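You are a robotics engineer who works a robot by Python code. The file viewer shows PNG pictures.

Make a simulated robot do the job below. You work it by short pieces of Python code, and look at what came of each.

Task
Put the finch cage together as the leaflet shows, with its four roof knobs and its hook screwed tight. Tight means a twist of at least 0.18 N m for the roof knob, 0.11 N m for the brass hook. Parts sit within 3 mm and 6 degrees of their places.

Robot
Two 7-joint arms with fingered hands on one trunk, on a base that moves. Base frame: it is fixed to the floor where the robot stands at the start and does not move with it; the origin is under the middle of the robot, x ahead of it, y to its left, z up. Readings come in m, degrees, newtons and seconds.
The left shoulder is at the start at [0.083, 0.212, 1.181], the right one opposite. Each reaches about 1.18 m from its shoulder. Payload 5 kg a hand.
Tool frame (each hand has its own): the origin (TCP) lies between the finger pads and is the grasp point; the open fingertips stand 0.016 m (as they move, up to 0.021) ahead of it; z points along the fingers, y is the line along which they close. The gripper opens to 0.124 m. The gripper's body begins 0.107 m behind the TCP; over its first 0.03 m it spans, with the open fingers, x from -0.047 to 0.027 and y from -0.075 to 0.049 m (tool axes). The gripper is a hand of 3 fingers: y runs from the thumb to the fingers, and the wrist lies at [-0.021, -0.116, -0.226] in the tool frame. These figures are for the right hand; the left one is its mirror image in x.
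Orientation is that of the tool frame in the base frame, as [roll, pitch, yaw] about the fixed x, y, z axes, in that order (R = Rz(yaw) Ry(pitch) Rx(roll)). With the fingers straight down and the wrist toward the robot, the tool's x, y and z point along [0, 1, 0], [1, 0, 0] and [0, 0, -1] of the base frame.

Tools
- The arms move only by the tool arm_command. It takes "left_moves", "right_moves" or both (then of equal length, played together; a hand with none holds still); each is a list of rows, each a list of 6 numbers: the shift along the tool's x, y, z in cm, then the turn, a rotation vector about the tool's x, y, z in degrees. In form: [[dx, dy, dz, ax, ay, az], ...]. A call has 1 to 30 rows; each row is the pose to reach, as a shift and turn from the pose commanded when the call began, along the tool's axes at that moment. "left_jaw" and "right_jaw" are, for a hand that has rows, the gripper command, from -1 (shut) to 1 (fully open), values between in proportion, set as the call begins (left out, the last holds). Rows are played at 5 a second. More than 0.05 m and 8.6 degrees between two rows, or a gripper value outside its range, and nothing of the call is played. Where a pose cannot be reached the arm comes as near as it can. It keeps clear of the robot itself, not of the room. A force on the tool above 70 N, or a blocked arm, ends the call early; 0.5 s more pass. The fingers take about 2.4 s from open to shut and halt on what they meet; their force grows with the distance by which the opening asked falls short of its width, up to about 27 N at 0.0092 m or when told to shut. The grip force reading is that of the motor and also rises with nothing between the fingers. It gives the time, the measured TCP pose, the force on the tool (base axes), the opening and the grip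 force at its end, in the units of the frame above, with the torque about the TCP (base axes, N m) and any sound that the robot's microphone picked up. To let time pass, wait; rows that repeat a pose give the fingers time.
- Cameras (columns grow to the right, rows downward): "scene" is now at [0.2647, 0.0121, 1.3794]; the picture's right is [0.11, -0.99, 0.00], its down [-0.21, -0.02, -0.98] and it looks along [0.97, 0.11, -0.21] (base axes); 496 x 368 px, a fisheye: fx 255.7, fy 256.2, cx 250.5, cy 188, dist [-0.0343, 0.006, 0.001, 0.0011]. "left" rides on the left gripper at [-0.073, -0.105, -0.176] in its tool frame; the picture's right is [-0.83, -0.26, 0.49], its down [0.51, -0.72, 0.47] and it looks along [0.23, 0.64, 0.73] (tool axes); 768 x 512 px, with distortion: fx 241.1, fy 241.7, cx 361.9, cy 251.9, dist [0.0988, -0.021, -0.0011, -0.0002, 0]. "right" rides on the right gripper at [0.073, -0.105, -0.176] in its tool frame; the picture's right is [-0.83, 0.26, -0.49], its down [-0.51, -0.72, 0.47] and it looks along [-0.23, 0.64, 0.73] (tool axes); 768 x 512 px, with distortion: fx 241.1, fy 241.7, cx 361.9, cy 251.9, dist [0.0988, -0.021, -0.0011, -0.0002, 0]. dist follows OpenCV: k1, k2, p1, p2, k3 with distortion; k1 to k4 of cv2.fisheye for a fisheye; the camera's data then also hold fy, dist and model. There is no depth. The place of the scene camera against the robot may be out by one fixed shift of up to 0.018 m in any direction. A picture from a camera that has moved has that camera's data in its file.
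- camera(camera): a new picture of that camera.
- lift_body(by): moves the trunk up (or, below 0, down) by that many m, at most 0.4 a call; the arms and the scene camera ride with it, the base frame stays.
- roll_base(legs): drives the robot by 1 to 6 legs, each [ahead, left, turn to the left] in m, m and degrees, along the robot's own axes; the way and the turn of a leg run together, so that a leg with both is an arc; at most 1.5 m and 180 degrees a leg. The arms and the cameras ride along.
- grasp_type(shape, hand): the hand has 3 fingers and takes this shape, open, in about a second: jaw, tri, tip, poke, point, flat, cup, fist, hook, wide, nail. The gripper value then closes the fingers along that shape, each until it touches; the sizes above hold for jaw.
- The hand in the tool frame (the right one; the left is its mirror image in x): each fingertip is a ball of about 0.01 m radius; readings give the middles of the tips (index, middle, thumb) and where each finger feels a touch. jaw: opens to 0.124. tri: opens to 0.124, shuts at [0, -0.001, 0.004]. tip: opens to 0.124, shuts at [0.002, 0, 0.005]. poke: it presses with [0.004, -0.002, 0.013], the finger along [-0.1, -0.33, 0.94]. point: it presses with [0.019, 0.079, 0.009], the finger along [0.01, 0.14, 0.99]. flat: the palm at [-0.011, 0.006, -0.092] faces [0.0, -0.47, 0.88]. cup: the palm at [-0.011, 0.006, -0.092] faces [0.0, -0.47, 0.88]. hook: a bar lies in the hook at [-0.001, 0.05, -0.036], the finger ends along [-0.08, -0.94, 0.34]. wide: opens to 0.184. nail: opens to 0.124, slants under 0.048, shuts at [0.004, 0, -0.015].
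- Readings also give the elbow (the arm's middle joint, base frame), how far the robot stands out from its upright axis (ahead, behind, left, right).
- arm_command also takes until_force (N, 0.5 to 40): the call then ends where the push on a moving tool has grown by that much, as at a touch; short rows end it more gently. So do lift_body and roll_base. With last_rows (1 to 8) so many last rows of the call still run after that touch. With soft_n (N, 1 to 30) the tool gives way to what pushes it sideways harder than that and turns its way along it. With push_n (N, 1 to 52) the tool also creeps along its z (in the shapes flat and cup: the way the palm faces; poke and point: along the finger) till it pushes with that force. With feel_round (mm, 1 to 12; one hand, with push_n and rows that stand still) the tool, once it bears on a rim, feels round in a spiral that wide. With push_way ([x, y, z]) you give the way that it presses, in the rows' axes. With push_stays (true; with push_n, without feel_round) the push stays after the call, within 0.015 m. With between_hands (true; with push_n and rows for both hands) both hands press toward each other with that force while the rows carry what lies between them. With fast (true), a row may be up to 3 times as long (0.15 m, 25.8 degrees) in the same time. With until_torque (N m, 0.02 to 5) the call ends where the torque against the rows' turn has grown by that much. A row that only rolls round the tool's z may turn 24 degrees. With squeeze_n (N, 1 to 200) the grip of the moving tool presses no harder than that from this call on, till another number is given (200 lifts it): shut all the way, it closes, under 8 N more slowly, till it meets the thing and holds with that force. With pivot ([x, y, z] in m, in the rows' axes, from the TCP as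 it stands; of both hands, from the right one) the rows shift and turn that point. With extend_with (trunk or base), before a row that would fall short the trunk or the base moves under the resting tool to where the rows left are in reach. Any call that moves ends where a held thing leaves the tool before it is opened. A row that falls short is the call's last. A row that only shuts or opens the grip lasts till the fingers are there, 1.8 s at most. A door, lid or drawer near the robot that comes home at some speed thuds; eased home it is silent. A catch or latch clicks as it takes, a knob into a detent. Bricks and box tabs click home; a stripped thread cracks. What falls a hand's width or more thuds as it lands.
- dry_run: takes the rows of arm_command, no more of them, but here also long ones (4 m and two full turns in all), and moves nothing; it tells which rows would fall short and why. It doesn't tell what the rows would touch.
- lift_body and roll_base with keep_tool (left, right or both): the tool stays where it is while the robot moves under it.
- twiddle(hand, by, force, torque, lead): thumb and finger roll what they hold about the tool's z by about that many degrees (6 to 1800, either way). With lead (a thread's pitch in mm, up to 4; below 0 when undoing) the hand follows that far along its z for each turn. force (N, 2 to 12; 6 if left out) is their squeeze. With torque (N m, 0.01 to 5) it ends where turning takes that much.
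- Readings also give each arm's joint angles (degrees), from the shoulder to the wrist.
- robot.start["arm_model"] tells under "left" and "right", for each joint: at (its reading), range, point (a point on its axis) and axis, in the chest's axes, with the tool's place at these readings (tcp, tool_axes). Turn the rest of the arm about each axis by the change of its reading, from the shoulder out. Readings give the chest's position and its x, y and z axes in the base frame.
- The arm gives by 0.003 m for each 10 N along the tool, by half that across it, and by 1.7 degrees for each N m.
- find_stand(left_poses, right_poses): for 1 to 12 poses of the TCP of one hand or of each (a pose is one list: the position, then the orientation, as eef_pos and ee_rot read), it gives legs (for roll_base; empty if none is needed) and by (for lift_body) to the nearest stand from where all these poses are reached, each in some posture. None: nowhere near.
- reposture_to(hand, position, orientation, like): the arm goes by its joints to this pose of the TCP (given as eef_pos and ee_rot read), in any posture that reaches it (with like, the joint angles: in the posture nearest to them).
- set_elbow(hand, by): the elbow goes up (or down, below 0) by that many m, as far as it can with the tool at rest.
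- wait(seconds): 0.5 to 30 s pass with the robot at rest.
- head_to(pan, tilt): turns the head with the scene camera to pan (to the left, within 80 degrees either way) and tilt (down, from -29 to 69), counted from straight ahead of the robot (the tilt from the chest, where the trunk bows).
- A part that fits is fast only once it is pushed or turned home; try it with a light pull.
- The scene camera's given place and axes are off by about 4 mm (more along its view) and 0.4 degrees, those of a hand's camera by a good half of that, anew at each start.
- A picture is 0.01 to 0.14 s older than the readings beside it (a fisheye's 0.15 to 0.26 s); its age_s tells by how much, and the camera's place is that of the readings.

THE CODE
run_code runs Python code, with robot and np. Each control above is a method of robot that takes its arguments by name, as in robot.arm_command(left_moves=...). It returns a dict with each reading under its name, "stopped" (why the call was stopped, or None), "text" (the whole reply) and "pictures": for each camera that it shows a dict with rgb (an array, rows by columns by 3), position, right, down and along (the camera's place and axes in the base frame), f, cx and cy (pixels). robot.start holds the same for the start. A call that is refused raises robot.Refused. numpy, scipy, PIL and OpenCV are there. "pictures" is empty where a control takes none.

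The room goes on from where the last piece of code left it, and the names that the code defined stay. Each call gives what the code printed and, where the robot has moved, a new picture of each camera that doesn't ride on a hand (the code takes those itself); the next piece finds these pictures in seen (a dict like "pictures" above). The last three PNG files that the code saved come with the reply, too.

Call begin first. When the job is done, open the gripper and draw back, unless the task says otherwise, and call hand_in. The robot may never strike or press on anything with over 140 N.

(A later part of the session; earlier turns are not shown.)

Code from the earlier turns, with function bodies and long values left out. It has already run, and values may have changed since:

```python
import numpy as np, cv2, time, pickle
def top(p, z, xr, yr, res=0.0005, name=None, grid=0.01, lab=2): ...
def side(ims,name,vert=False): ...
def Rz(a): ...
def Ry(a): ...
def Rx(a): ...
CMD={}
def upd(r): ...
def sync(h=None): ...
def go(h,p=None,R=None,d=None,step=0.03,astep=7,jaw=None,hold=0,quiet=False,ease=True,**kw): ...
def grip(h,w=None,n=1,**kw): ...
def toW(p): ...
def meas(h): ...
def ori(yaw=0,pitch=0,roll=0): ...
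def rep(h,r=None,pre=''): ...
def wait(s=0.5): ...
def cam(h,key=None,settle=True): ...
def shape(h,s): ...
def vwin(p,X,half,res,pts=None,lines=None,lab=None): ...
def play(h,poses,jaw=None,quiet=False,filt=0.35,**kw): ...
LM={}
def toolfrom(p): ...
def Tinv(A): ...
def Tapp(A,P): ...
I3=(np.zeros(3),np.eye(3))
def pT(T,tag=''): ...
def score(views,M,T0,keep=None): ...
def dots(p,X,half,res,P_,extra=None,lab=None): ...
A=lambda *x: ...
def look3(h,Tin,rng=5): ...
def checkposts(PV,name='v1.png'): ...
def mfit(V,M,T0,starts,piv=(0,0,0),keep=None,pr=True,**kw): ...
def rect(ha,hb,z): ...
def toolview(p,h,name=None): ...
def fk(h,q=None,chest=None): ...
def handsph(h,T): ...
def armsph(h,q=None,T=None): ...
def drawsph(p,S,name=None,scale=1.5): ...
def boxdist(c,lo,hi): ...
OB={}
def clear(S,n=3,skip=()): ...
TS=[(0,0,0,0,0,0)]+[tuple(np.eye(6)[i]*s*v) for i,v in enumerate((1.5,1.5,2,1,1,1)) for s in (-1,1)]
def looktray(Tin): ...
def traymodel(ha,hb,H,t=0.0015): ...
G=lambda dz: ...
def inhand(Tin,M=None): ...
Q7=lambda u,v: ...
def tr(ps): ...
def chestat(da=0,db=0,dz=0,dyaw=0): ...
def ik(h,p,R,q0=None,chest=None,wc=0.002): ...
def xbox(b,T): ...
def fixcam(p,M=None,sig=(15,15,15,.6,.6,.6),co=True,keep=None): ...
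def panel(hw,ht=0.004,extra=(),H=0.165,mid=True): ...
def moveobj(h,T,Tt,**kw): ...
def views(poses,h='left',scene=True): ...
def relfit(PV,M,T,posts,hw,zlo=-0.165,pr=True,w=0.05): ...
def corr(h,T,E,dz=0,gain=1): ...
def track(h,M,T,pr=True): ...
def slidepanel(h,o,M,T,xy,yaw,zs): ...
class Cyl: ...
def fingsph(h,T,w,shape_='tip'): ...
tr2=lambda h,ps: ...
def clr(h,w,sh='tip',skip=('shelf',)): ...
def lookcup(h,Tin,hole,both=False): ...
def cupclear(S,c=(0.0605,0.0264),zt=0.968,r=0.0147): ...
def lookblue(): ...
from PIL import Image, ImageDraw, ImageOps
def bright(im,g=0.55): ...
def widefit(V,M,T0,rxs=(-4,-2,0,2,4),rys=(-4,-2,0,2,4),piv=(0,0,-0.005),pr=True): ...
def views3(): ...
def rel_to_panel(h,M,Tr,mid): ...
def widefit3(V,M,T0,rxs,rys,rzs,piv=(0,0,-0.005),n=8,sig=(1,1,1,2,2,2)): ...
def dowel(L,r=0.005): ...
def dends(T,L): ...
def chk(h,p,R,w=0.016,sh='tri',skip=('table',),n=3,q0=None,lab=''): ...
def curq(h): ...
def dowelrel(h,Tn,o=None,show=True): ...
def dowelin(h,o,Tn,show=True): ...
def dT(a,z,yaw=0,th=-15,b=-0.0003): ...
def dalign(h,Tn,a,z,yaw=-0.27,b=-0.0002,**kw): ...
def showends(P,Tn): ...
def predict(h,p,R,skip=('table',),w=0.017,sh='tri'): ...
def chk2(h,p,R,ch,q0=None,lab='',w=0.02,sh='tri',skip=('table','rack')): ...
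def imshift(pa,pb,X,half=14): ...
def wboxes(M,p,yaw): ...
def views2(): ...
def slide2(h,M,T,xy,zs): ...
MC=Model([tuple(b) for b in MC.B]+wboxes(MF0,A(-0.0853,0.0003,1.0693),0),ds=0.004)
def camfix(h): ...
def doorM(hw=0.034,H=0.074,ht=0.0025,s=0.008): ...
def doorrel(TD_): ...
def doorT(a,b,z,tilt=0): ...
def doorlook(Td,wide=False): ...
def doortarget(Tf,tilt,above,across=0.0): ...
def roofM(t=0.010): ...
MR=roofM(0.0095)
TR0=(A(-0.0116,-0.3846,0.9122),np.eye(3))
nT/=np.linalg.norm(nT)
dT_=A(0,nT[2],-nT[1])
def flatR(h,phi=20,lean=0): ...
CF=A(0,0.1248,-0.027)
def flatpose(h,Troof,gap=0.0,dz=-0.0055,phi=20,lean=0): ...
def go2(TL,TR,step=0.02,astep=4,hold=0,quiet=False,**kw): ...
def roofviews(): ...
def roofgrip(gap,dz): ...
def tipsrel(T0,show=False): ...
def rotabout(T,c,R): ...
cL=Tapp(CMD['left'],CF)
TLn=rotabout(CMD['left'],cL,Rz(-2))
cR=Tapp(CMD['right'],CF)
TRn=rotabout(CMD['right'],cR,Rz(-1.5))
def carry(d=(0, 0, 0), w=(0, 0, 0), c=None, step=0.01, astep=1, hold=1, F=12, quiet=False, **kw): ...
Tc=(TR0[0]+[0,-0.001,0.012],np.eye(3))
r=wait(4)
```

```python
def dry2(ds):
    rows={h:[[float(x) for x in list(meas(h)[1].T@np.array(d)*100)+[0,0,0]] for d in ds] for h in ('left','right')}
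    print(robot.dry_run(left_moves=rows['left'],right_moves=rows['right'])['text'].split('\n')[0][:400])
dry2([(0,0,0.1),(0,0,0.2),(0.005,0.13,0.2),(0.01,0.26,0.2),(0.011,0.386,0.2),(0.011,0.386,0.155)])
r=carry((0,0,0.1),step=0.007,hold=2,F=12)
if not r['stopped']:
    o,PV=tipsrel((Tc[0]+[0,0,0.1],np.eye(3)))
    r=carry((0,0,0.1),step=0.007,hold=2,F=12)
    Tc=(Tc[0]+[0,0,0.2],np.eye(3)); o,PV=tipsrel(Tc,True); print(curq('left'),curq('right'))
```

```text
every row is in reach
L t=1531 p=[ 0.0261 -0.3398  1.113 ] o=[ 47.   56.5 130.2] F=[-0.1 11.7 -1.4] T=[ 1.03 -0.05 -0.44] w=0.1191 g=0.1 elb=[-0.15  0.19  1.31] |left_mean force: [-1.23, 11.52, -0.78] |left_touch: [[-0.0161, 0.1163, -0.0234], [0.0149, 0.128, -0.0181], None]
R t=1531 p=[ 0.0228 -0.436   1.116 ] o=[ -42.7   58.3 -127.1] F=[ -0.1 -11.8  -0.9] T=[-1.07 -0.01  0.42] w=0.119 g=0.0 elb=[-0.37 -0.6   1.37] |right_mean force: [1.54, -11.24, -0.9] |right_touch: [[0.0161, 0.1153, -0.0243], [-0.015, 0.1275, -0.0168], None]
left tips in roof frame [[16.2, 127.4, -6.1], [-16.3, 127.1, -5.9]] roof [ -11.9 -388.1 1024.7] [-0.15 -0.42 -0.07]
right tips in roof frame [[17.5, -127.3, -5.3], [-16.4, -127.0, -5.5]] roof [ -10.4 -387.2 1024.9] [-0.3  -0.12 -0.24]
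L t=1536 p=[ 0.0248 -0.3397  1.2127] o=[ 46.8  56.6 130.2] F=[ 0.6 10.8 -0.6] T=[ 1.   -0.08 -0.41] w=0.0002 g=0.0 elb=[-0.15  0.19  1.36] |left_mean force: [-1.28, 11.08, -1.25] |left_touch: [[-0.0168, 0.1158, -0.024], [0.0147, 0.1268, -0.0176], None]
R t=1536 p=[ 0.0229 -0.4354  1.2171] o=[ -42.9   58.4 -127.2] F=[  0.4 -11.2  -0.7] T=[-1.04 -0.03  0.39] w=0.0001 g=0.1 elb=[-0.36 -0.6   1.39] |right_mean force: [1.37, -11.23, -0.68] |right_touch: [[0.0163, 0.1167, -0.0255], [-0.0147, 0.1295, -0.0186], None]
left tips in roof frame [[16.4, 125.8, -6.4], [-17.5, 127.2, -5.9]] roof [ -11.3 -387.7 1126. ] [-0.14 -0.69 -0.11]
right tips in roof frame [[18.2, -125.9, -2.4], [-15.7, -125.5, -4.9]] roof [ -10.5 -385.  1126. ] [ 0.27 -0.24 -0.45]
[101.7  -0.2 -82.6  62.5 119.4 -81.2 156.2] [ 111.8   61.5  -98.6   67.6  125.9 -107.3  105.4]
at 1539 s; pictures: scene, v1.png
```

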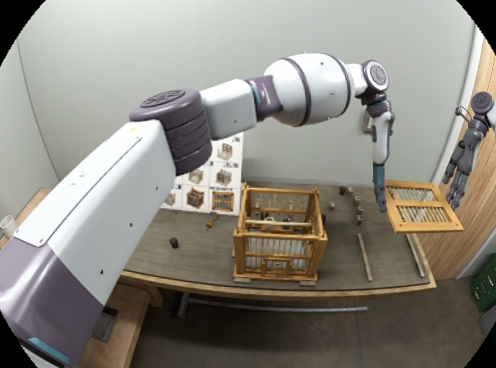

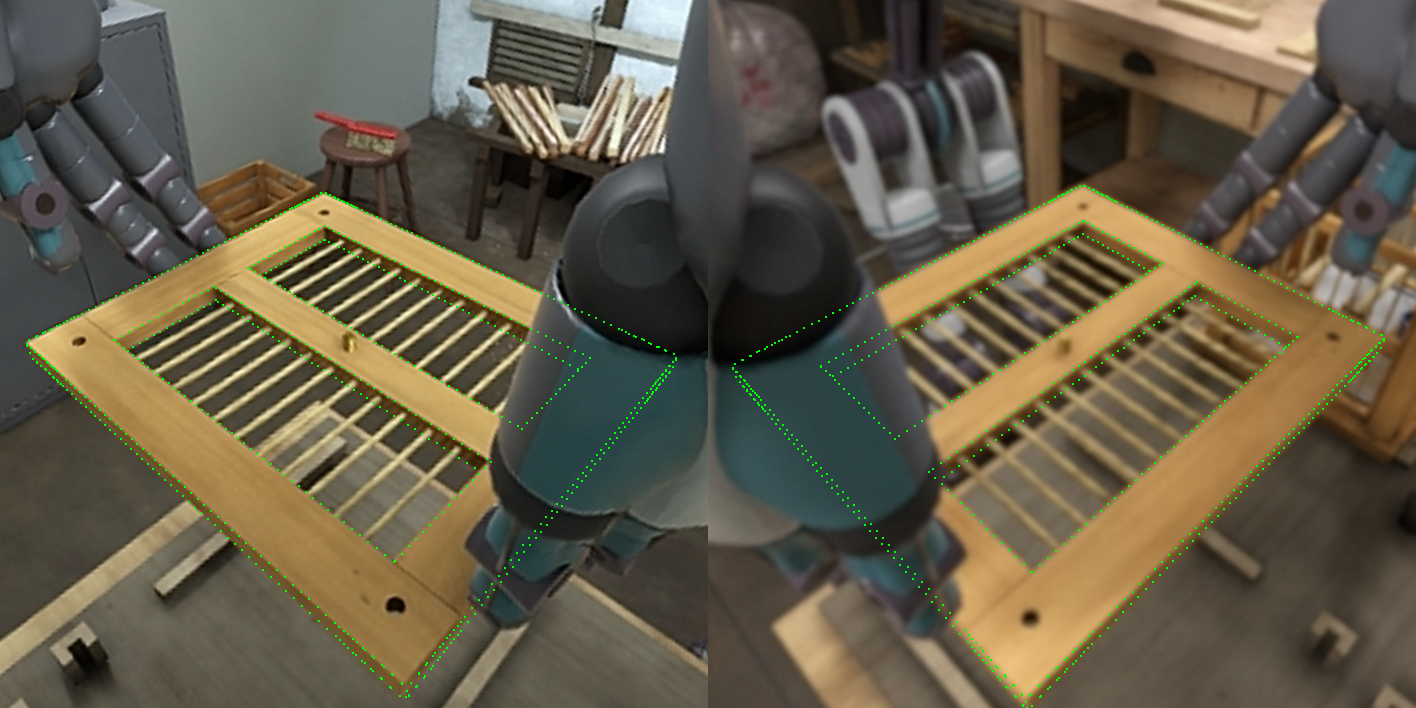

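```python
for k in ('h1','h3','h2','h4'): LM.pop(k,None)
OB.pop('roof',None); OB['rails']=((-0.12,-0.47,0.89),(0.1,-0.3,0.903))
r=carry((0.005,0.19,0),step=0.009,hold=2,F=12)
if not r['stopped']:
    o,PV=tipsrel((Tc[0]+[0.005,0.19,0],np.eye(3)))
    r=carry((0.0055,0.196,0),step=0.009,hold=2,F=12)
    Tc=(A(-0.0004,-0.0003,1.1255),np.eye(3)); o,PV=tipsrel(Tc)
    ps=cam('scene',None,False)
    side([Image.fromarray(p['rgb']) for p in PV],'v2.png'); side([vwin(ps,A(0,0,1.08),0.17,0.0004)[0]],'v3.png')
```

```text
L t=1544 p=[ 0.0281 -0.1745  1.2122] o=[ 49.4  57.9 133. ] F=[ 0.6 -0.7  0.2] T=[ 0.    0.   -0.02] w=0.119 g=0.0 elb=[-0.16  0.35  1.33] |left_mean force: [0.01, -0.07, 0.0]
R t=1544 p=[ 0.0299 -0.2207  1.2204] o=[ -45.2   59.8 -129.7] F=[0.  0.8 0.3] T=[-0.03  0.01  0.01] w=0.0001 g=0.1 elb=[-0.32 -0.57  1.39] |right_mean force: [-0.06, 0.35, -0.02]
left tips in roof frame [[10.5, 95.7, -7.4], [-23.9, 95.7, -7.7]] roof [  -4.7 -195.6 1123.7] [ 0.14  0.51 -0.44]
right tips in roof frame [[19.8, -95.8, 0.4], [-14.1, -95.7, -1.2]] roof [  -6.2 -197.1 1122.7] [ 0.32 -0.42  0.43]
L t=1550 p=[0.0359 0.0543 1.2164] o=[ 49.4  57.9 133. ] F=[ 0.5 -0.5 -0.2] T=[-0.01  0.01  0.02] w=0.119 g=0.0 elb=[-0.23  0.5   1.32] |left_mean force: [-0.07, 0.46, 0.28]
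R t=1550 p=[0.0348 0.0542 1.2173] o=[ -45.2   59.8 -129.7] F=[ 0.1 -0.3 -0.6] T=[-0.01 -0.01 -0.02] w=0.0001 g=0.1 elb=[-0.21 -0.44  1.38] |right_mean force: [0.12, 0.38, -0.21]
left tips in roof frame [[13.5, 129.6, -1.8], [-20.8, 129.8, -1.8]] roof [  -0.7   -0.7 1122.9] [-0.03 -0.14  0.02]
right tips in roof frame [[19.0, -17.3, -7.4], [-14.9, -17.7, -9.6]] roof [   1.3   -0.2 1126.1] [-0.52  0.39 -0.37]
at 1551 s; pictures: scene, v2.png, v3.png
```

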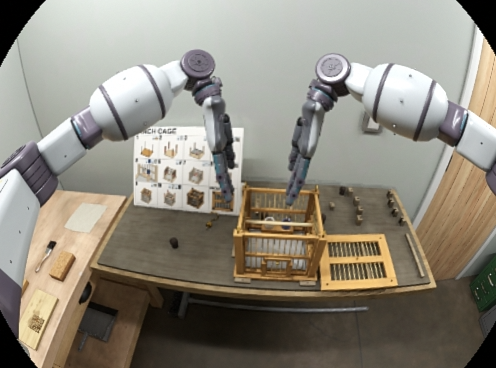

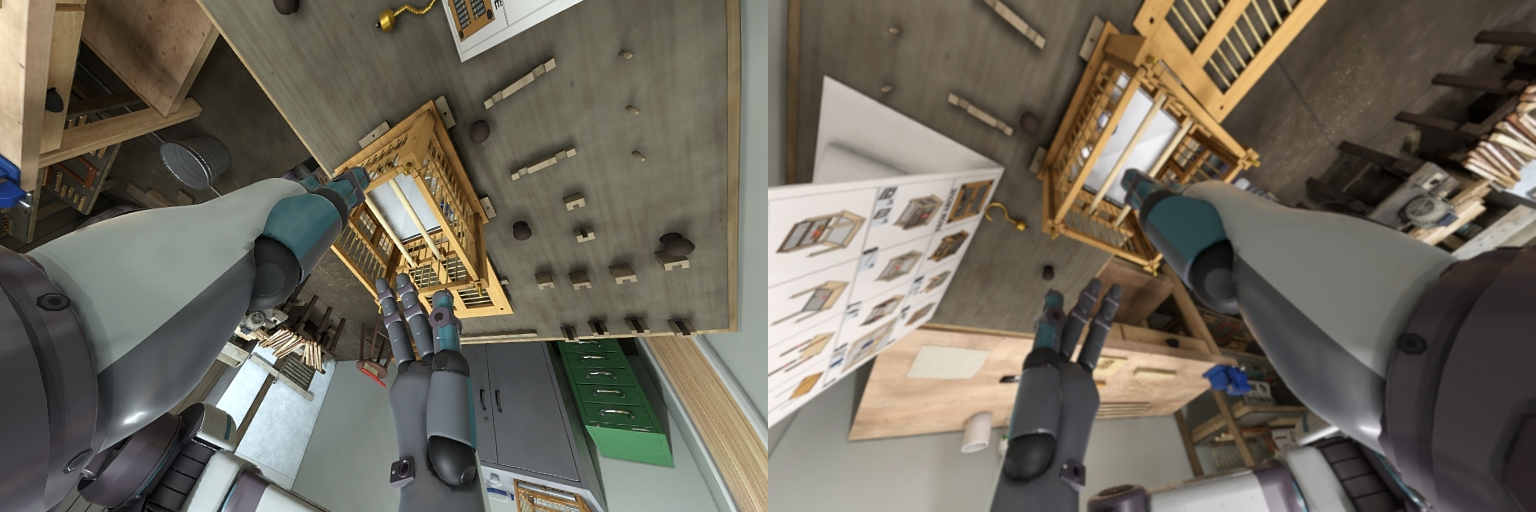

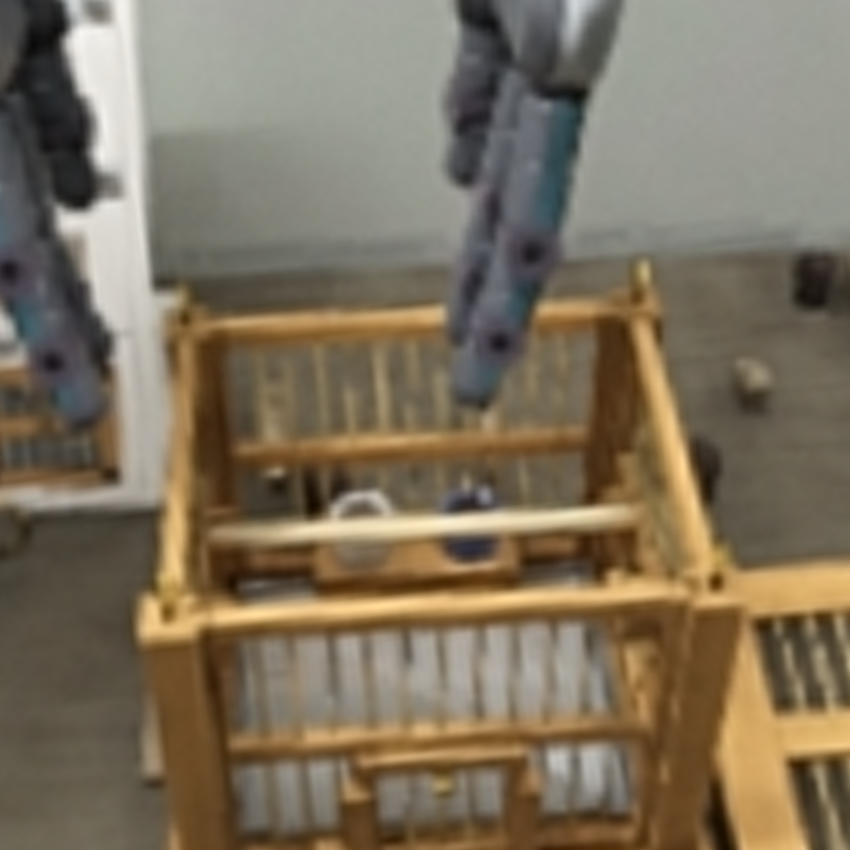

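```python
print(r['text'][:300]); print([l for l in r['text'].split('\n') if ':' not in l or 'sound' in l.lower()])
pl=camfix('left'); pr_=camfix('right'); ps=cam('scene',None,False)
side([vwin(pr_,A(-0.01,-0.22,0.9),0.19,0.0005)[0],vwin(ps,A(-0.01,-0.22,0.9),0.19,0.0005)[0]],'v1.png')
side([dots(p,A(0,0,0.98),0.17,0.00045,MC.pts(I3,p)) for p in (pl,pr_)],'v2.png')
```

```text
time: 1550.0
left_eef_pos: [0.8174, 0.0305, 1.2164]
left_ee_rot: [-112.2, -23.8, -174.3]
left_wrist_force: [0.6, -0.4, -0.2]
left_mean force: [-0.07, 0.46, 0.28]
left_ft_torque: [-0.01, 0.01, 0.02]
left_gripper_width: 0.119
left_grip_force: 0.0
left_shape: flat
left_fingertips: [[-0.0165, 0.1182, -0
[]
at 1552 s; pictures: scene, v1.png, v2.png
```

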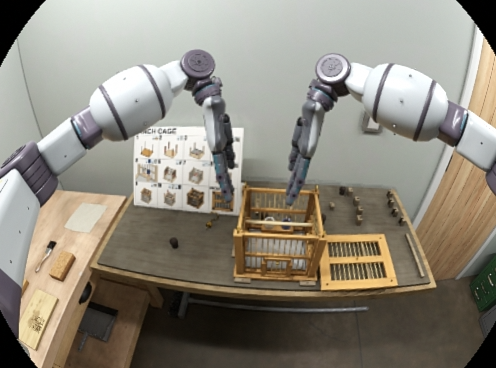

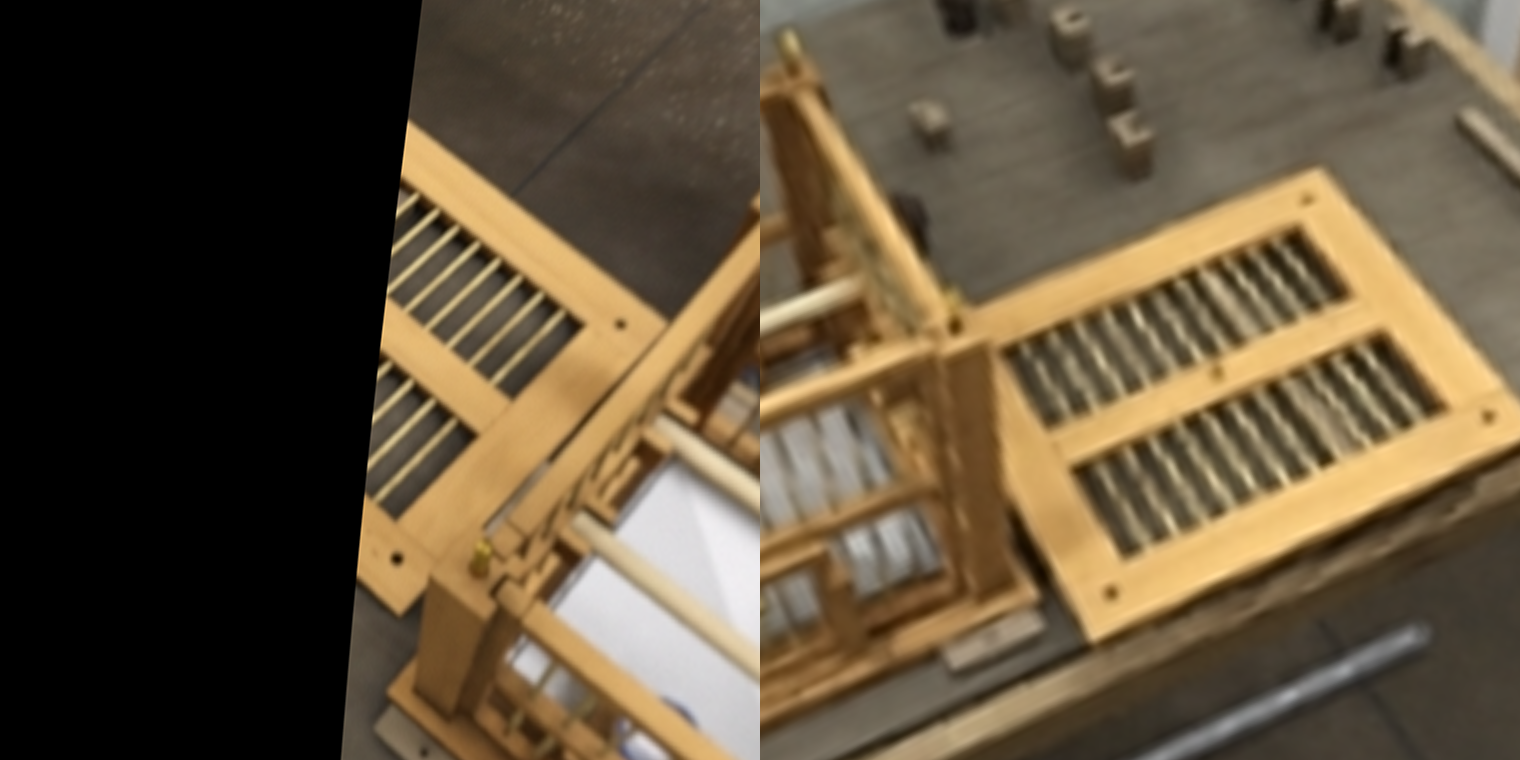

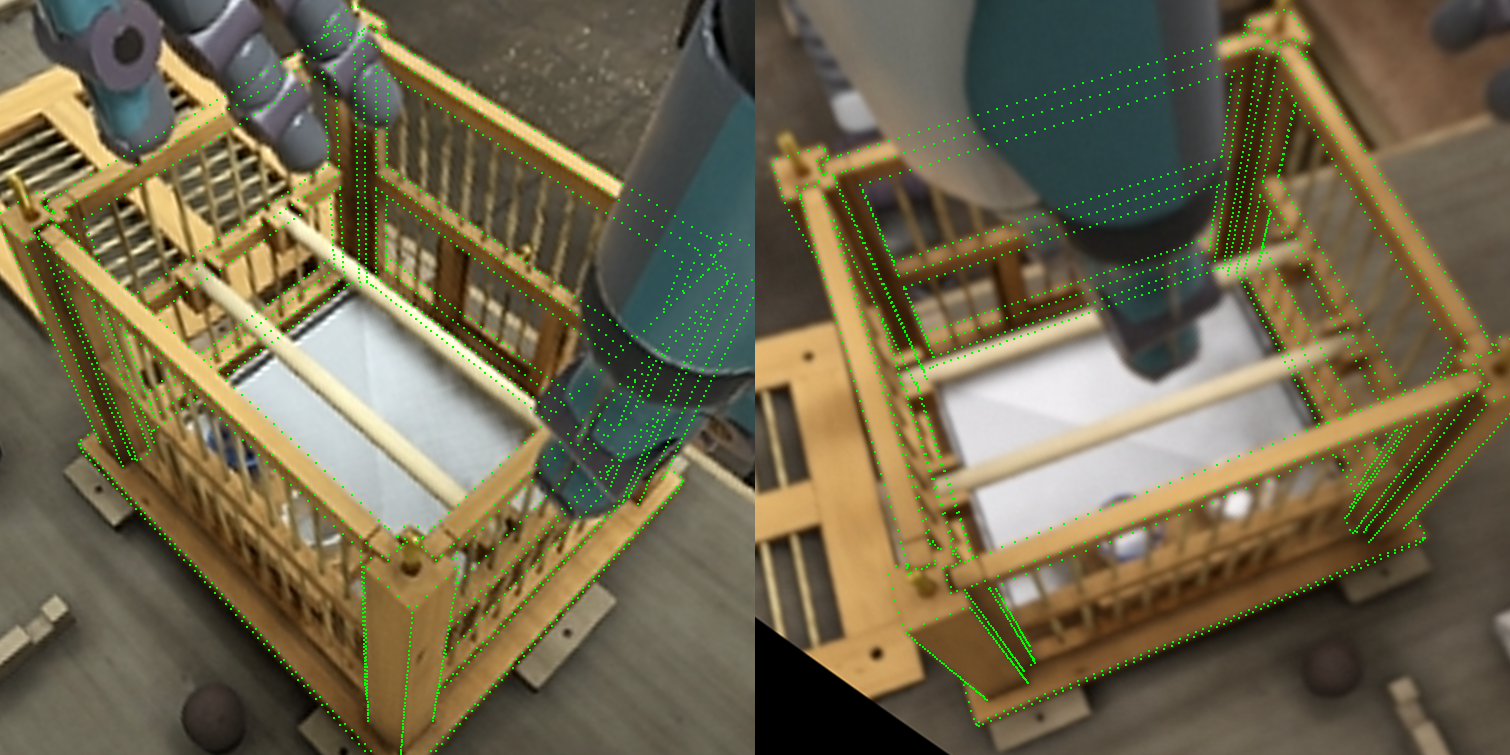

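```python
sync()
go2((CMD['left'][0]+[0,0,0.03],CMD['left'][1]),(CMD['right'][0]+[0,-0.2,0.03],CMD['right'][1]),step=0.02,quiet=True)
go2((CMD['left'][0]+[0,-0.2,0.0],CMD['left'][1]),(CMD['right'][0]+[0,-0.17,-0.03],CMD['right'][1]),step=0.02,quiet=True)
pl=camfix('left'); pr_=camfix('right'); PV=[pl,pr_]
side([top(p,0.91,(-0.17,0.13),(-0.42,-0.09),0.00045) for p in PV],'v1.png')
```

```text
at 1559 s; pictures: scene, v1.png
```

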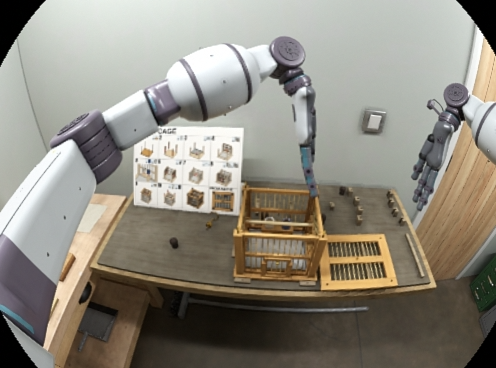

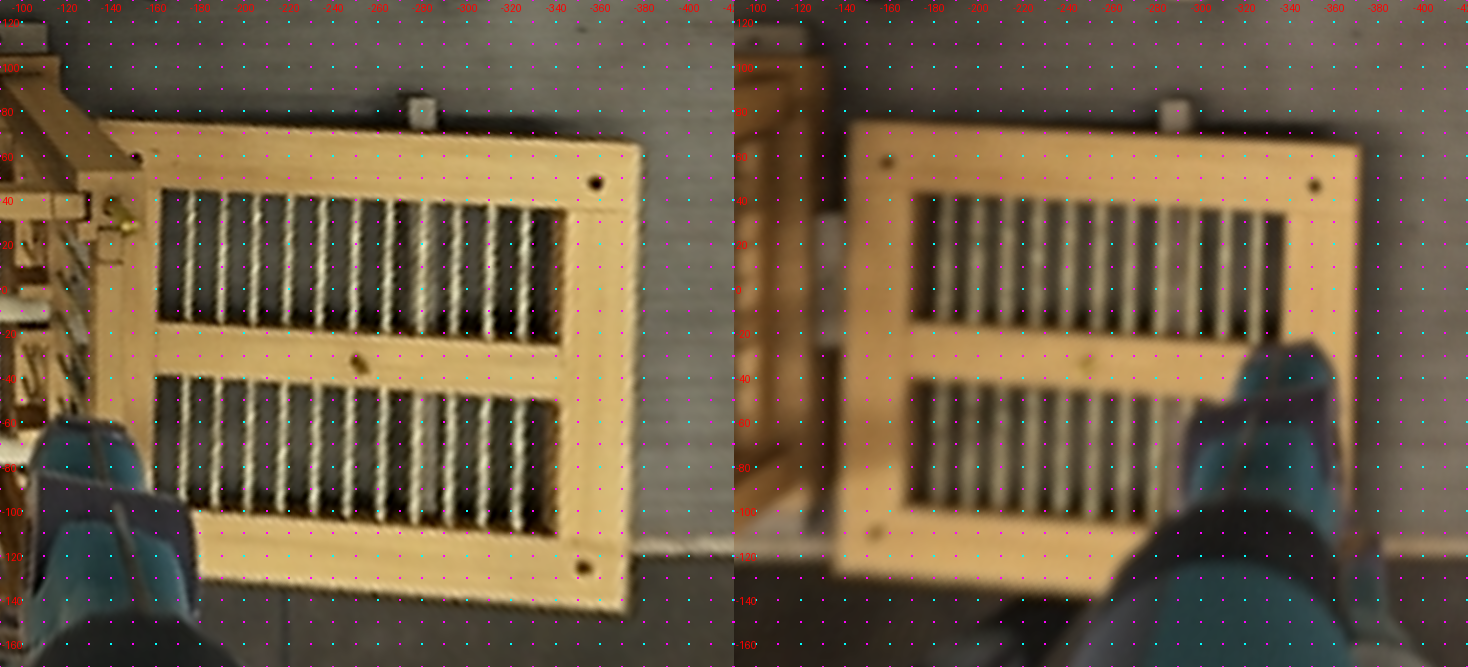

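```python
V=[(p,I3) for p in PV]
best=[]
for z in (0.906,0.910,0.914):
    for rx in (-5,-3,-1):
        T=mfit(V,MR,(A(-0.033,-0.253,z),Rz(-2.4)@Rx(rx)),TS[:7],sig=(3,3,3,2,2,2),pr=False); best.append((score(V,MR,T),T))
best.sort(key=lambda x:-x[0]); TR1=best[0][1]; print([round(b[0],1) for b in best]); pT(TR1,'roof')
print(np.round(Tapp(TR1,np.array([[s*0.103,t*0.118,-0.0095] for s in (1,-1) for t in (1,-1)]))*1000,1))
side([dots(p,TR1[0],0.17,0.00048,MR.pts(TR1,p)) for p in PV],'v1.png')
```

```text
[np.float32(16.7), np.float32(16.7), np.float32(16.7), np.float32(16.7), np.float32(16.7), np.float32(16.7), np.float32(16.7), np.float32(16.7), np.float32(16.5)]
roof [ -32.9 -250.4  909.4] [-4.36  0.08 -1.76]
[[  73.6 -136.7  890.8]
 [  66.4 -371.9  908.7]
 [-132.3 -130.3  891.1]
 [-139.5 -365.6  909. ]]
at 1559 s; pictures: v1.png
```

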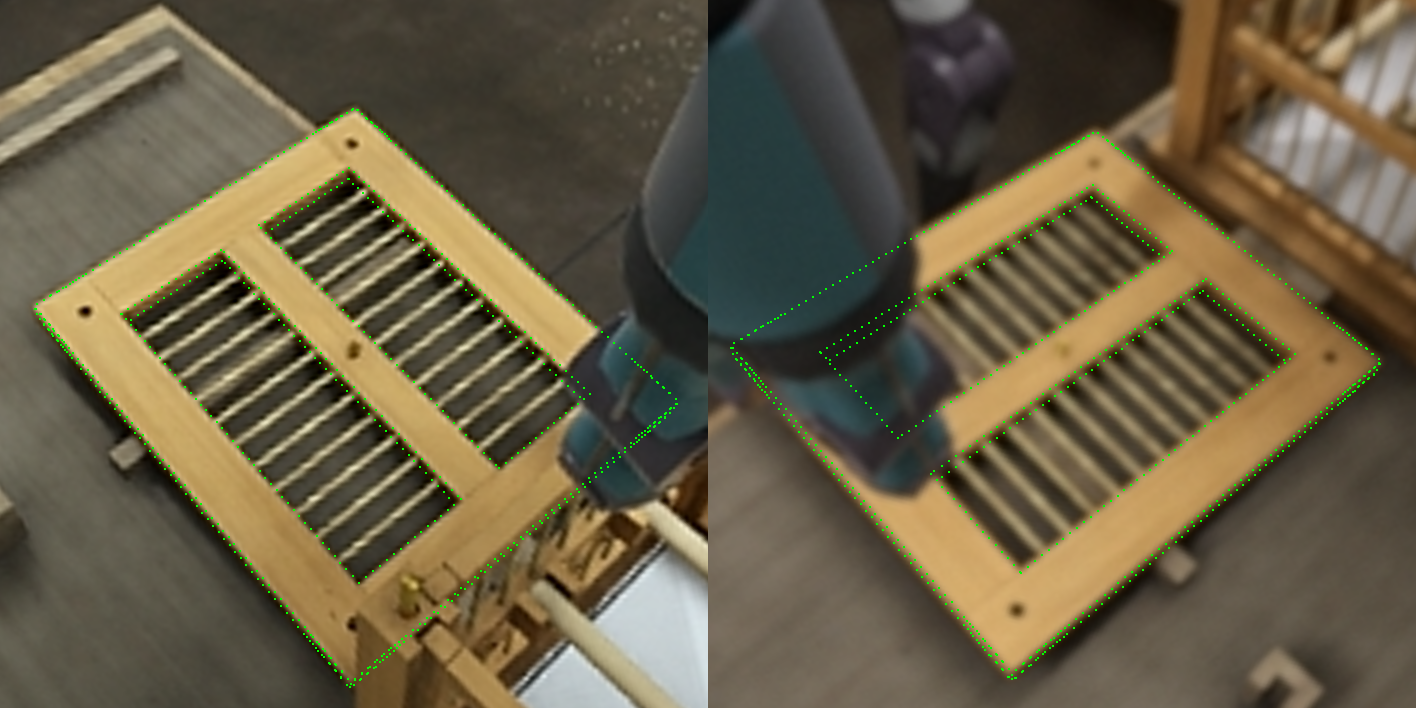

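```python
def flatR2(h,side_,phi,lean):
    # side_: 'front' (palm faces +a) or 'back' (palm faces -a)
    n=A(1,0,0) if side_=='front' else A(-1,0,0); d0=A(0,0,-1)
    y=nT[1]*n+dT_[1]*d0; z=nT[2]*n+dT_[2]*d0; x=np.cross(y,z); th=x if h=='right' else -x   # thumb side
    d=d0*np.cos(np.radians(phi))-th*np.sin(np.radians(phi))
    l=np.radians(lean); n,d=n*np.cos(l)-d*np.sin(l),d*np.cos(l)+n*np.sin(l)
    y=nT[1]*n+dT_[1]*d; z=nT[2]*n+dT_[2]*d; return np.stack([np.cross(y,z),y,z],1)
def flatpose2(h,side_,Troof,gap=0.0,dz=-0.0055,phi=22,lean=8):
    s=-1 if side_=='front' else 1; R=Troof[1]@flatR2(h,side_,phi,lean); c=Tapp(Troof,(s*(0.103+0.0085+gap),0,dz)); return (c-R@CF,R)
print('chest W',toW(np.array(robot.wait(seconds=0.5)['chest position'])))
for asg in ({'left':'front','right':'back'},{'right':'front','left':'back'}):
  for da,dbo in ((0,0),(0,-0.1),(0,0.1),(-0.06,0)):
    print(asg,da,dbo)
    for h in asg:
        q0=curq(h) if False else None; out=[]
        for T_,db in ((TR1,-0.25),((A(-0.033,-0.25,1.125),np.eye(3)),-0.25),((A(0,0,1.125),np.eye(3)),0),((A(0,0,1.08),np.eye(3)),0)):
            P=flatpose2(h,asg[h],T_); q=ik(h,*P,q0,chestat(da+(0.033 if db==0 else 0),db+dbo)); q0=q[0]; out.append('%s e%.3f m%.0f'%(np.round(q[0]).astype(int).tolist(),q[1],q[2]))
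        print('  ',h,' | '.join(out[:2]+out[3:]))
```

```text
chest W [-0.6427  0.0133  1.3612]
{'left': 'front', 'right': 'back'} 0 0
   left [119, 34, -147, 132, 164, 43, 166] e0.520 m0 | [144, 41, -147, 139, 164, 27, 172] e1.062 m0 | [138, 39, -147, 139, 164, 33, 172] e0.983 m0
   right [100, -2, -119, 43, 117, -110, 52] e0.000 m5 | [119, 2, -123, 53, 132, -115, 50] e0.001 m0 | [116, 2, -121, 53, 129, -113, 51] e0.000 m2
{'left': 'front', 'right': 'back'} 0 -0.1
   left [117, 51, -147, 134, 164, 37, 152] e0.471 m0 | [137, 58, -147, 144, 164, 37, 154] e1.143 m0 | [132, 56, -147, 143, 164, 40, 152] e1.021 m0
   right [95, -19, -127, 17, 123, -115, 44] e0.006 m0 | [121, -15, -141, 37, 151, -115, 44] e0.004 m0 | [115, -12, -128, 38, 138, -115, 48] e0.002 m0
{'left': 'front', 'right': 'back'} 0 0.1
   left [119, 21, -146, 129, 164, 45, 172] e0.654 m0 | [145, 27, -147, 137, 164, 31, 172] e1.168 m0 | [140, 25, -147, 137, 164, 36, 172] e1.088 m0
   right [103, 9, -121, 54, 116, -107, 50] e0.000 m8 | [122, 11, -125, 61, 130, -113, 47] e0.000 m2 | [119, 12, -124, 62, 127, -111, 48] e0.000 m4
{'left': 'front', 'right': 'back'} -0.06 0
   left [121, 32, -147, 124, 164, 33, 171] e0.500 m0 | [145, 39, -147, 131, 164, 17, 172] e0.994 m0 | [139, 37, -147, 130, 164, 22, 172] e0.923 m0
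   right [94, -15, -128, 10, 118, -115, 33] e0.101 m0 | [119, -10, -147, 33, 148, -115, 33] e0.079 m0 | [115, -11, -147, 29, 147, -115, 32] e0.027 m0
{'right': 'front', 'left': 'back'} 0 0
   right [116, 36, -147, 134, 164, 51, 159] e0.793 m0 | [143, 45, -147, 140, 164, 28, 171] e1.090 m0 | [136, 44, -147, 141, 164, 37, 166] e0.999 m0
   left [100, 0, -115, 46, 117, -106, 47] e0.000 m9 | [120, -2, -125, 49, 135, -115, 49] e0.001 m0 | [115, -1, -120, 50, 129, -114, 51] e0.001 m1
{'right': 'front', 'left': 'back'} 0 -0.1
   right [119, 21, -147, 130, 164, 48, 172] e0.919 m0 | [145, 30, -147, 138, 164, 30, 172] e1.114 m0 | [140, 29, -147, 138, 164, 35, 172] e1.033 m0
   left [103, 10, -117, 56, 116, -104, 45] e0.000 m11 | [122, 8, -124, 59, 130, -113, 48] e0.000 m2 | [118, 9, -123, 60, 128, -111, 48] e0.000 m4
{'right': 'front', 'left': 'back'} 0 0.1
   right [115, 51, -147, 136, 164, 48, 147] e0.698 m0 | [136, 62, -147, 144, 164, 38, 149] e1.167 m0 | [131, 61, -147, 144, 164, 41, 147] e1.036 m0
   left [95, -15, -109, 25, 111, -112, 44] e0.001 m3 | [121, -19, -147, 33, 157, -115, 42] e0.043 m0 | [115, -19, -141, 31, 150, -115, 43] e0.006 m0
{'right': 'front', 'left': 'back'} -0.06 0
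   right [119, 34, -147, 126, 164, 40, 164] e0.794 m0 | [144, 43, -147, 130, 164, 15, 172] e1.003 m0 | [139, 41, -147, 130, 164, 21, 172] e0.932 m0
   left [93, -15, -102, 10, 96, -115, 28] e0.050 m0 | [119, -12, -147, 31, 149, -115, 34] e0.126 m0 | [114, -13, -147, 27, 148, -115, 33] e0.077 m0
at 1559 s; pictures: scene
```

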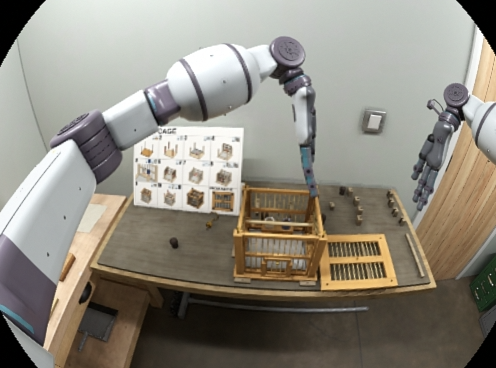

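```python
sync()
go('left',d=[0,0.25,0.02],quiet=True)
shape('left','tip'); grip('left',0.03,1); shape('right','nail'); 
WRr=[(A(0.0,-0.4,1.22),ori(-10,-40)),(A(-0.02,-0.38,1.15),ori(50,-10)),(A(-0.033,-0.3,1.1),ori(90,4))]
WL=[(A(0.0,0.1,1.25),ori(30,-40)),(A(-0.02,0.08,1.22),ori(-30,-10)),(A(-0.1,-0.05,1.15),ori(-45,15))]
tr2('right',WRr); tr2('left',WL)
for T_ in WRr: go('right',*T_,quiet=True)
for T_ in WL[:2]: go('left',*T_,quiet=True)
for w in (0.03,0.016,0.005):
    r=grip('right',w,2); print(w,r['right_gripper_width'],r['right_fingertips'])
ps=cam('scene'); pl=cam('left',None,False); pr_=cam('right',None,False); c=meas('right')[0]
side([vwin(p,c+[0,0,0.02],0.06,0.00024)[0] for p in (ps,pl,pr_)],'v1.png')
```

```text
L t=1564 p=[0.0358 0.1051 1.268 ] o=[ 49.4  57.9 132.9] F=[-0.7  0.1  0.2] T=[ 0.    0.02 -0.01] w=0.1199 g=0.1 elb=[-0.25  0.52  1.34]
L t=1566 p=[0.0358 0.1053 1.2679] o=[ 49.4  57.9 133. ] F=[ 0.1  0.2 -0.5] T=[-0.03  0.03 -0.01] w=0.0309 g=0.2 elb=[-0.25  0.52  1.34] |left_mean force: [0.06, 0.03, -0.01]
R t=1567 p=[ 0.0369 -0.3165  1.2154] o=[ -45.2   59.9 -129.5] F=[ 0.3 -0.1  0.1] T=[-0.01  0.   -0.01] w=0.1163 g=0.0 elb=[-0.34 -0.59  1.37]
right hand would fall short: row 3 (row 3: joint 3, 7 at its end (1 is at the shoulder); short by 0.029 m and 96.0 degrees; another posture of the arm reaches the last pose; with extend_with the robot looks for a place from which the rows are in reac
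every row is in reach
R t=1586 p=[-0.0326 -0.2994  1.1005] o=[ 0. -4. 90.] F=[ 0.  -0.5 -0.6] T=[-0.02  0.    0.  ] w=0.0312 g=0.1 elb=[-0.41 -0.63  1.32] |right_mean force: [0.03, 0.02, -0.04]
0.03 0.0312 [[0.0044, 0.0251, -0.0144], [-0.013, -0.0046, -0.0567], [0.0026, -0.0262, -0.0172]]
R t=1587 p=[-0.0326 -0.2994  1.1005] o=[ 0. -4. 90.] F=[ 0.2 -0.3  1. ] T=[-0.01  0.02  0.  ] w=0.0166 g=0.1 elb=[-0.41 -0.63  1.32] |right_mean force: [-0.31, -0.12, 0.19]
0.016 0.0166 [[0.0054, 0.0182, -0.0135], [-0.013, -0.0046, -0.0567], [0.0026, -0.0195, -0.0168]]
R t=1588 p=[-0.0326 -0.2994  1.1005] o=[ 0. -4. 90.] F=[ 0.9 -0.3  0.6] T=[-0.02 -0.04  0.01] w=0.0046 g=0.0 elb=[-0.41 -0.63  1.32] |right_mean force: [-0.12, -0.06, 0.02]
0.005 0.0046 [[0.0059, 0.0131, -0.0142], [-0.013, -0.0046, -0.0567], [0.0031, -0.0133, -0.0161]]
at 1589 s; pictures: scene, v1.png
```

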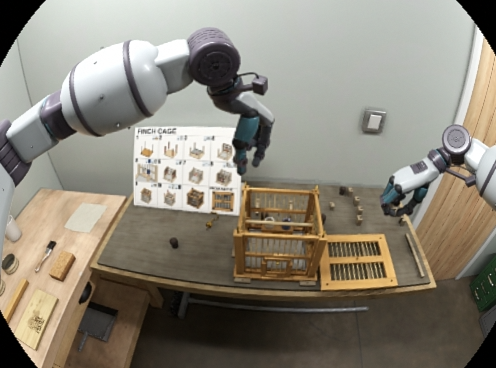

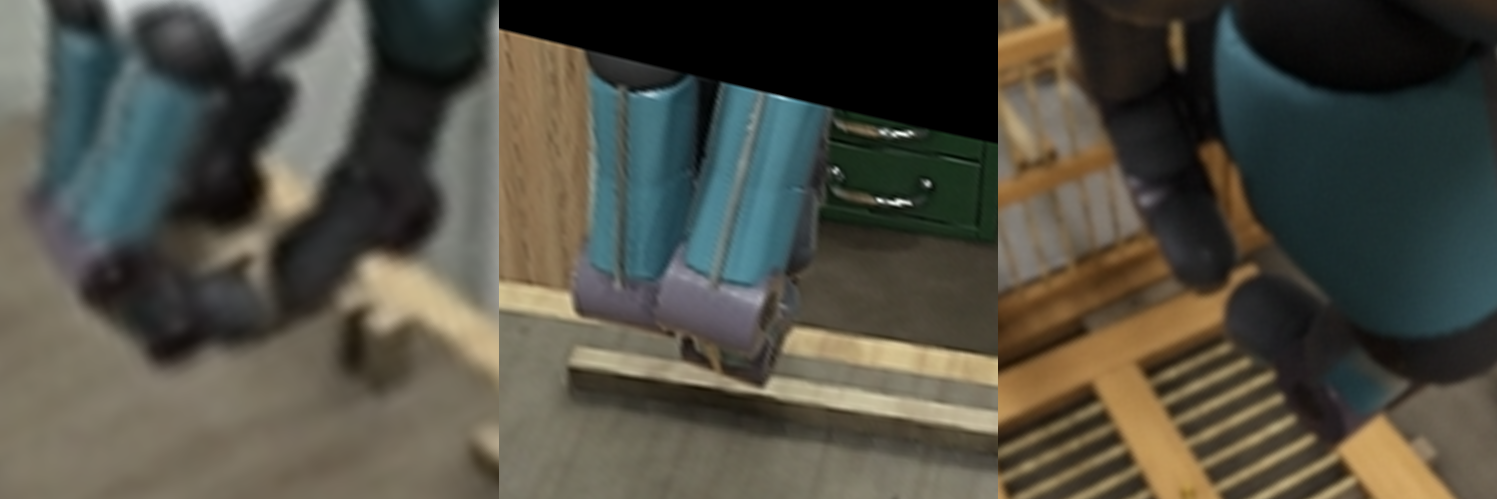

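```python
grip('right',0.016,2)
midN=A(0.004,-0.0006,-0.015)
RN=TR1[1]@ori(90,0)
def studpose(Troof,h_): return (Tapp(Troof,(0,0,h_))-Troof[1]@ori(90,0)@midN,Troof[1]@ori(90,0))
OB['roofnow']=((-0.14,-0.373,0.89),(0.075,-0.13,0.919))
TLv=(A(-0.15,-0.13,1.0),ori(-35,15))
chk('left',*TLv,w=0.03,sh='tip'); tr2('left',[(A(-0.15,-0.1,1.16),TLv[1]),TLv])
chk('right',*studpose(TR1,0.01),w=0.016,sh='tip',skip=('table','roofnow','rails')); tr2('right',[studpose(TR1,0.1),studpose(TR1,0.01)])
go('right',*studpose(TR1,0.1),quiet=True); go('right',*studpose(TR1,0.03),step=0.012,until_force=3)
```

```text
R t=1590 p=[-0.0326 -0.2994  1.1005] o=[ 0. -4. 90.] F=[-0.9  0.3 -0.7] T=[-0.02  0.02  0.02] w=0.0124 g=0.0 elb=[-0.41 -0.63  1.32] |right_mean force: [0.04, -0.08, -0.14]
 left [ 69.  28. -83. 130.  15. -76.  63.] err 0.0001 marg 14 arm [(0.028, 7, 'rodFR'), (0.033, 7, 'postFR')] fing [(0.015, 23, 'postFR'), (0.016, 22, 'postFR')]
every row is in reach
 right [ 64.  57. -64.  96.  97. -66. -59.] err 0.0000 marg 48 arm [(0.092, 6, 'sideR'), (0.093, 7, 'sideR')] fing [(0.085, 10, 'sideR'), (0.086, 11, 'sideR')]
every row is in reach
R t=1595 p=[-0.029 -0.248  0.924] o=[ 0.3  4.3 88.4] F=[-0.2 -0.4 -0.6] T=[-0.02 -0.01 -0.04] w=0.0124 g=0.0 elb=[-0.37 -0.59  1.26]
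at 1595 s; pictures: scene
```

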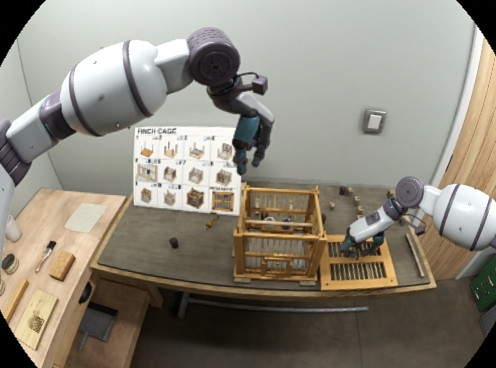

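```python
r=grip('right',0.02,2); print(r['right_fingertips'])
TLv=(A(-0.175,-0.14,0.98),ori(-35,15))
chk('left',*TLv,w=0.03,sh='tip')
go('left',A(-0.175,-0.1,1.17),TLv[1],quiet=True); go('left',*TLv,step=0.02,until_force=3); print(clr('left',0.03,'tip',skip=()))
pl=camfix('left'); pr_=camfix('right')
Tr=mfit([(pl,I3),(pr_,I3)],MR,TR1,TS[:7],sig=(1,1,1,.3,.3,.3)); pT(Tr,'roof'); TR1=Tr
Tl=toolfrom(pr_); loc=np.array(r['right_fingertips']); tp=Tapp(Tl,loc); print(np.round(Tapp(Tinv(Tr),tp)*1000,1))
side([dots(p,Tapp(Tr,(0,0,0.015)),0.045,0.00013,np.vstack([MR.pts(Tr,p),tp,Tapp(Tr,np.array([[0,0,z] for z in (0,0.005,0.01)]))])) for p in (pl,pr_)],'v1.png')
```

```text
R t=1596 p=[-0.0291 -0.2478  0.9242] o=[ 0.2  4.4 88.6] F=[-0.5 -0.8  0. ] T=[ 0.03 -0.   -0.02] w=0.0183 g=0.1 elb=[-0.37 -0.59  1.26] |right_mean force: [-0.07, -0.11, -0.12]
[[0.0049, 0.0205, -0.0137], [-0.013, -0.0046, -0.0567], [0.0021, -0.0197, -0.0162]]
 left [ 63.  27. -82. 131.  11. -78.  61.] err 0.0001 marg 13 arm [(0.046, 7, 'postFR'), (0.052, 7, 'rodFR')] fing [(0.042, 22, 'postFR'), (0.042, 23, 'postFR')]
L t=1606 p=[-0.1742 -0.1397  0.9812] o=[ -0. -15. -35.] F=[-0.3 -0.5  0.5] T=[0.   0.   0.01] w=0.0292 g=0.0 elb=[-0.21  0.41  1.19]
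[(0.041, 46, 'postFR'), (0.042, 45, 'postFR'), (0.043, 44, 'postFR')]
score 17.01 fit n [(477, 497), (436, 468)] med px 0.23 d [-0.02 -0.02 -0.12] [ 0.01  0.09 -0.01]
roof [ -33.5 -249.8  909.4] [-4.62  0.41 -1.99]
[[ -1.6  21.5  27.8]
 [ 16.3  -3.8  70.7]
 [  1.4 -18.7  30.1]]
at 1608 s; pictures: scene, v1.png
```

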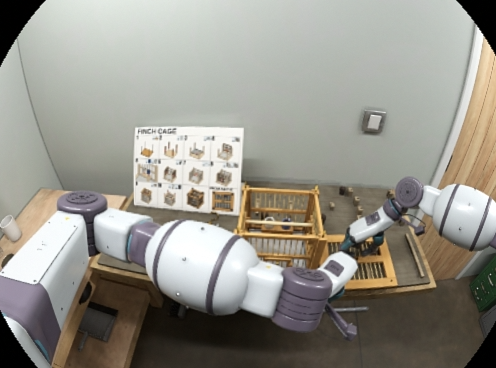

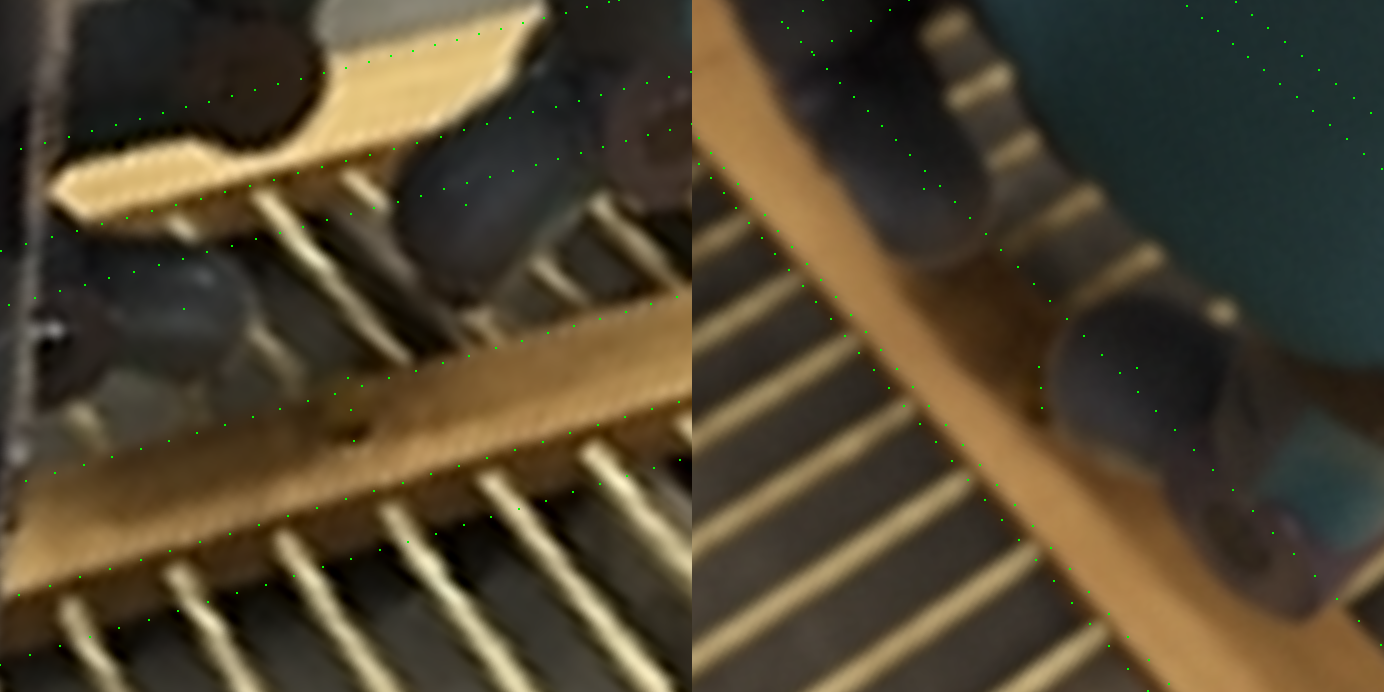

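```python
e=Tapp(Tinv(Tr),tp)[[0,2]].mean(0); print(e)
go('right',d=Tr[1]@A(-e[0],-e[1],-0.012),step=0.004,until_force=2,filt=0,quiet=True)
r=go('right',d=Tr[1]@A(0,0,-0.010),step=0.0007,until_force=1.5,filt=0,ease=False)
r=play('right',[CMD['right']]*4,jaw=-1,squeeze_n=6,push_n=2); print(r['right_fingertips'])
pl=camfix('left'); pr_=camfix('right')
Tr=mfit([(pl,I3),(pr_,I3)],MR,TR1,TS[:7],sig=(1,1,1,1,1,1)); pT(Tr,'roof')
Tl=toolfrom(pr_); loc=np.array(r['right_fingertips']); tp=Tapp(Tl,loc); print(np.round(Tapp(Tinv(Tr),tp)*1000,1))
tt=np.array([t for t in r['right_touch'] if t is not None]); print('touch in roof frame',np.round(Tapp(Tinv(Tr),Tapp(Tl,tt))*1000,1))
side([bright(dots(p,Tapp(Tr,(0,0,0.01)),0.04,0.00012,np.vstack([tp,Tapp(Tl,tt)])),0.6) for p in (pl,pr_)],'v1.png')
```

```text
[-0.0001  0.0014  0.0289]
R t=1612 p=[-0.0297 -0.2501  0.9068] o=[ 0.2  4.4 88.6] F=[-0.3  0.3  0.6] T=[0.   0.02 0.  ] w=0.0196 g=0.1 elb=[-0.36 -0.59  1.26] STOP:stopped in row 11 (right hand): the force on the tool changed by as much as was asked; the commanded pose now lies on the row's line, as far along as the tool got |right_touch: [[0.0098, 0.0139, -0.0046], None, None] |stopped in row 11 (right hand): the force on the tool changed by as much as was asked; the commanded pose now lies on the row's line, as far along as the tool got
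R t=1614 p=[-0.0302 -0.2512  0.9064] o=[ 0.2  4.4 88.6] F=[-0.4  0.8  2. ] T=[ 0.02  0.03 -0.01] w=0.0007 g=5.0 elb=[-0.37 -0.59  1.25] |right_mean force: [0.08, 0.58, 1.42] |right_touch: [[0.006, 0.0008, -0.0123], None, [0.005, -0.004, -0.0134]]
[[0.0063, 0.0092, -0.0135], [-0.0122, -0.0032, -0.0647], [0.0032, -0.0123, -0.0167]]
score 16.94 fit n [(483, 496), (443, 458)] med px 0.26 d [ 0.01 -0.02 -0.01] [ 0.01 -0.01 -0.  ]
roof [ -33.4 -250.8  909.4] [-4.67  0.41 -2.  ]
[[ -2.2  10.1  10. ]
 [ 16.3  -2.5  61.1]
 [  1.  -11.4  13. ]]
touch in roof frame [[-1.8  1.8  8.7]
 [-0.8 -3.   9.8]]
at 1615 s; pictures: scene, v1.png
```

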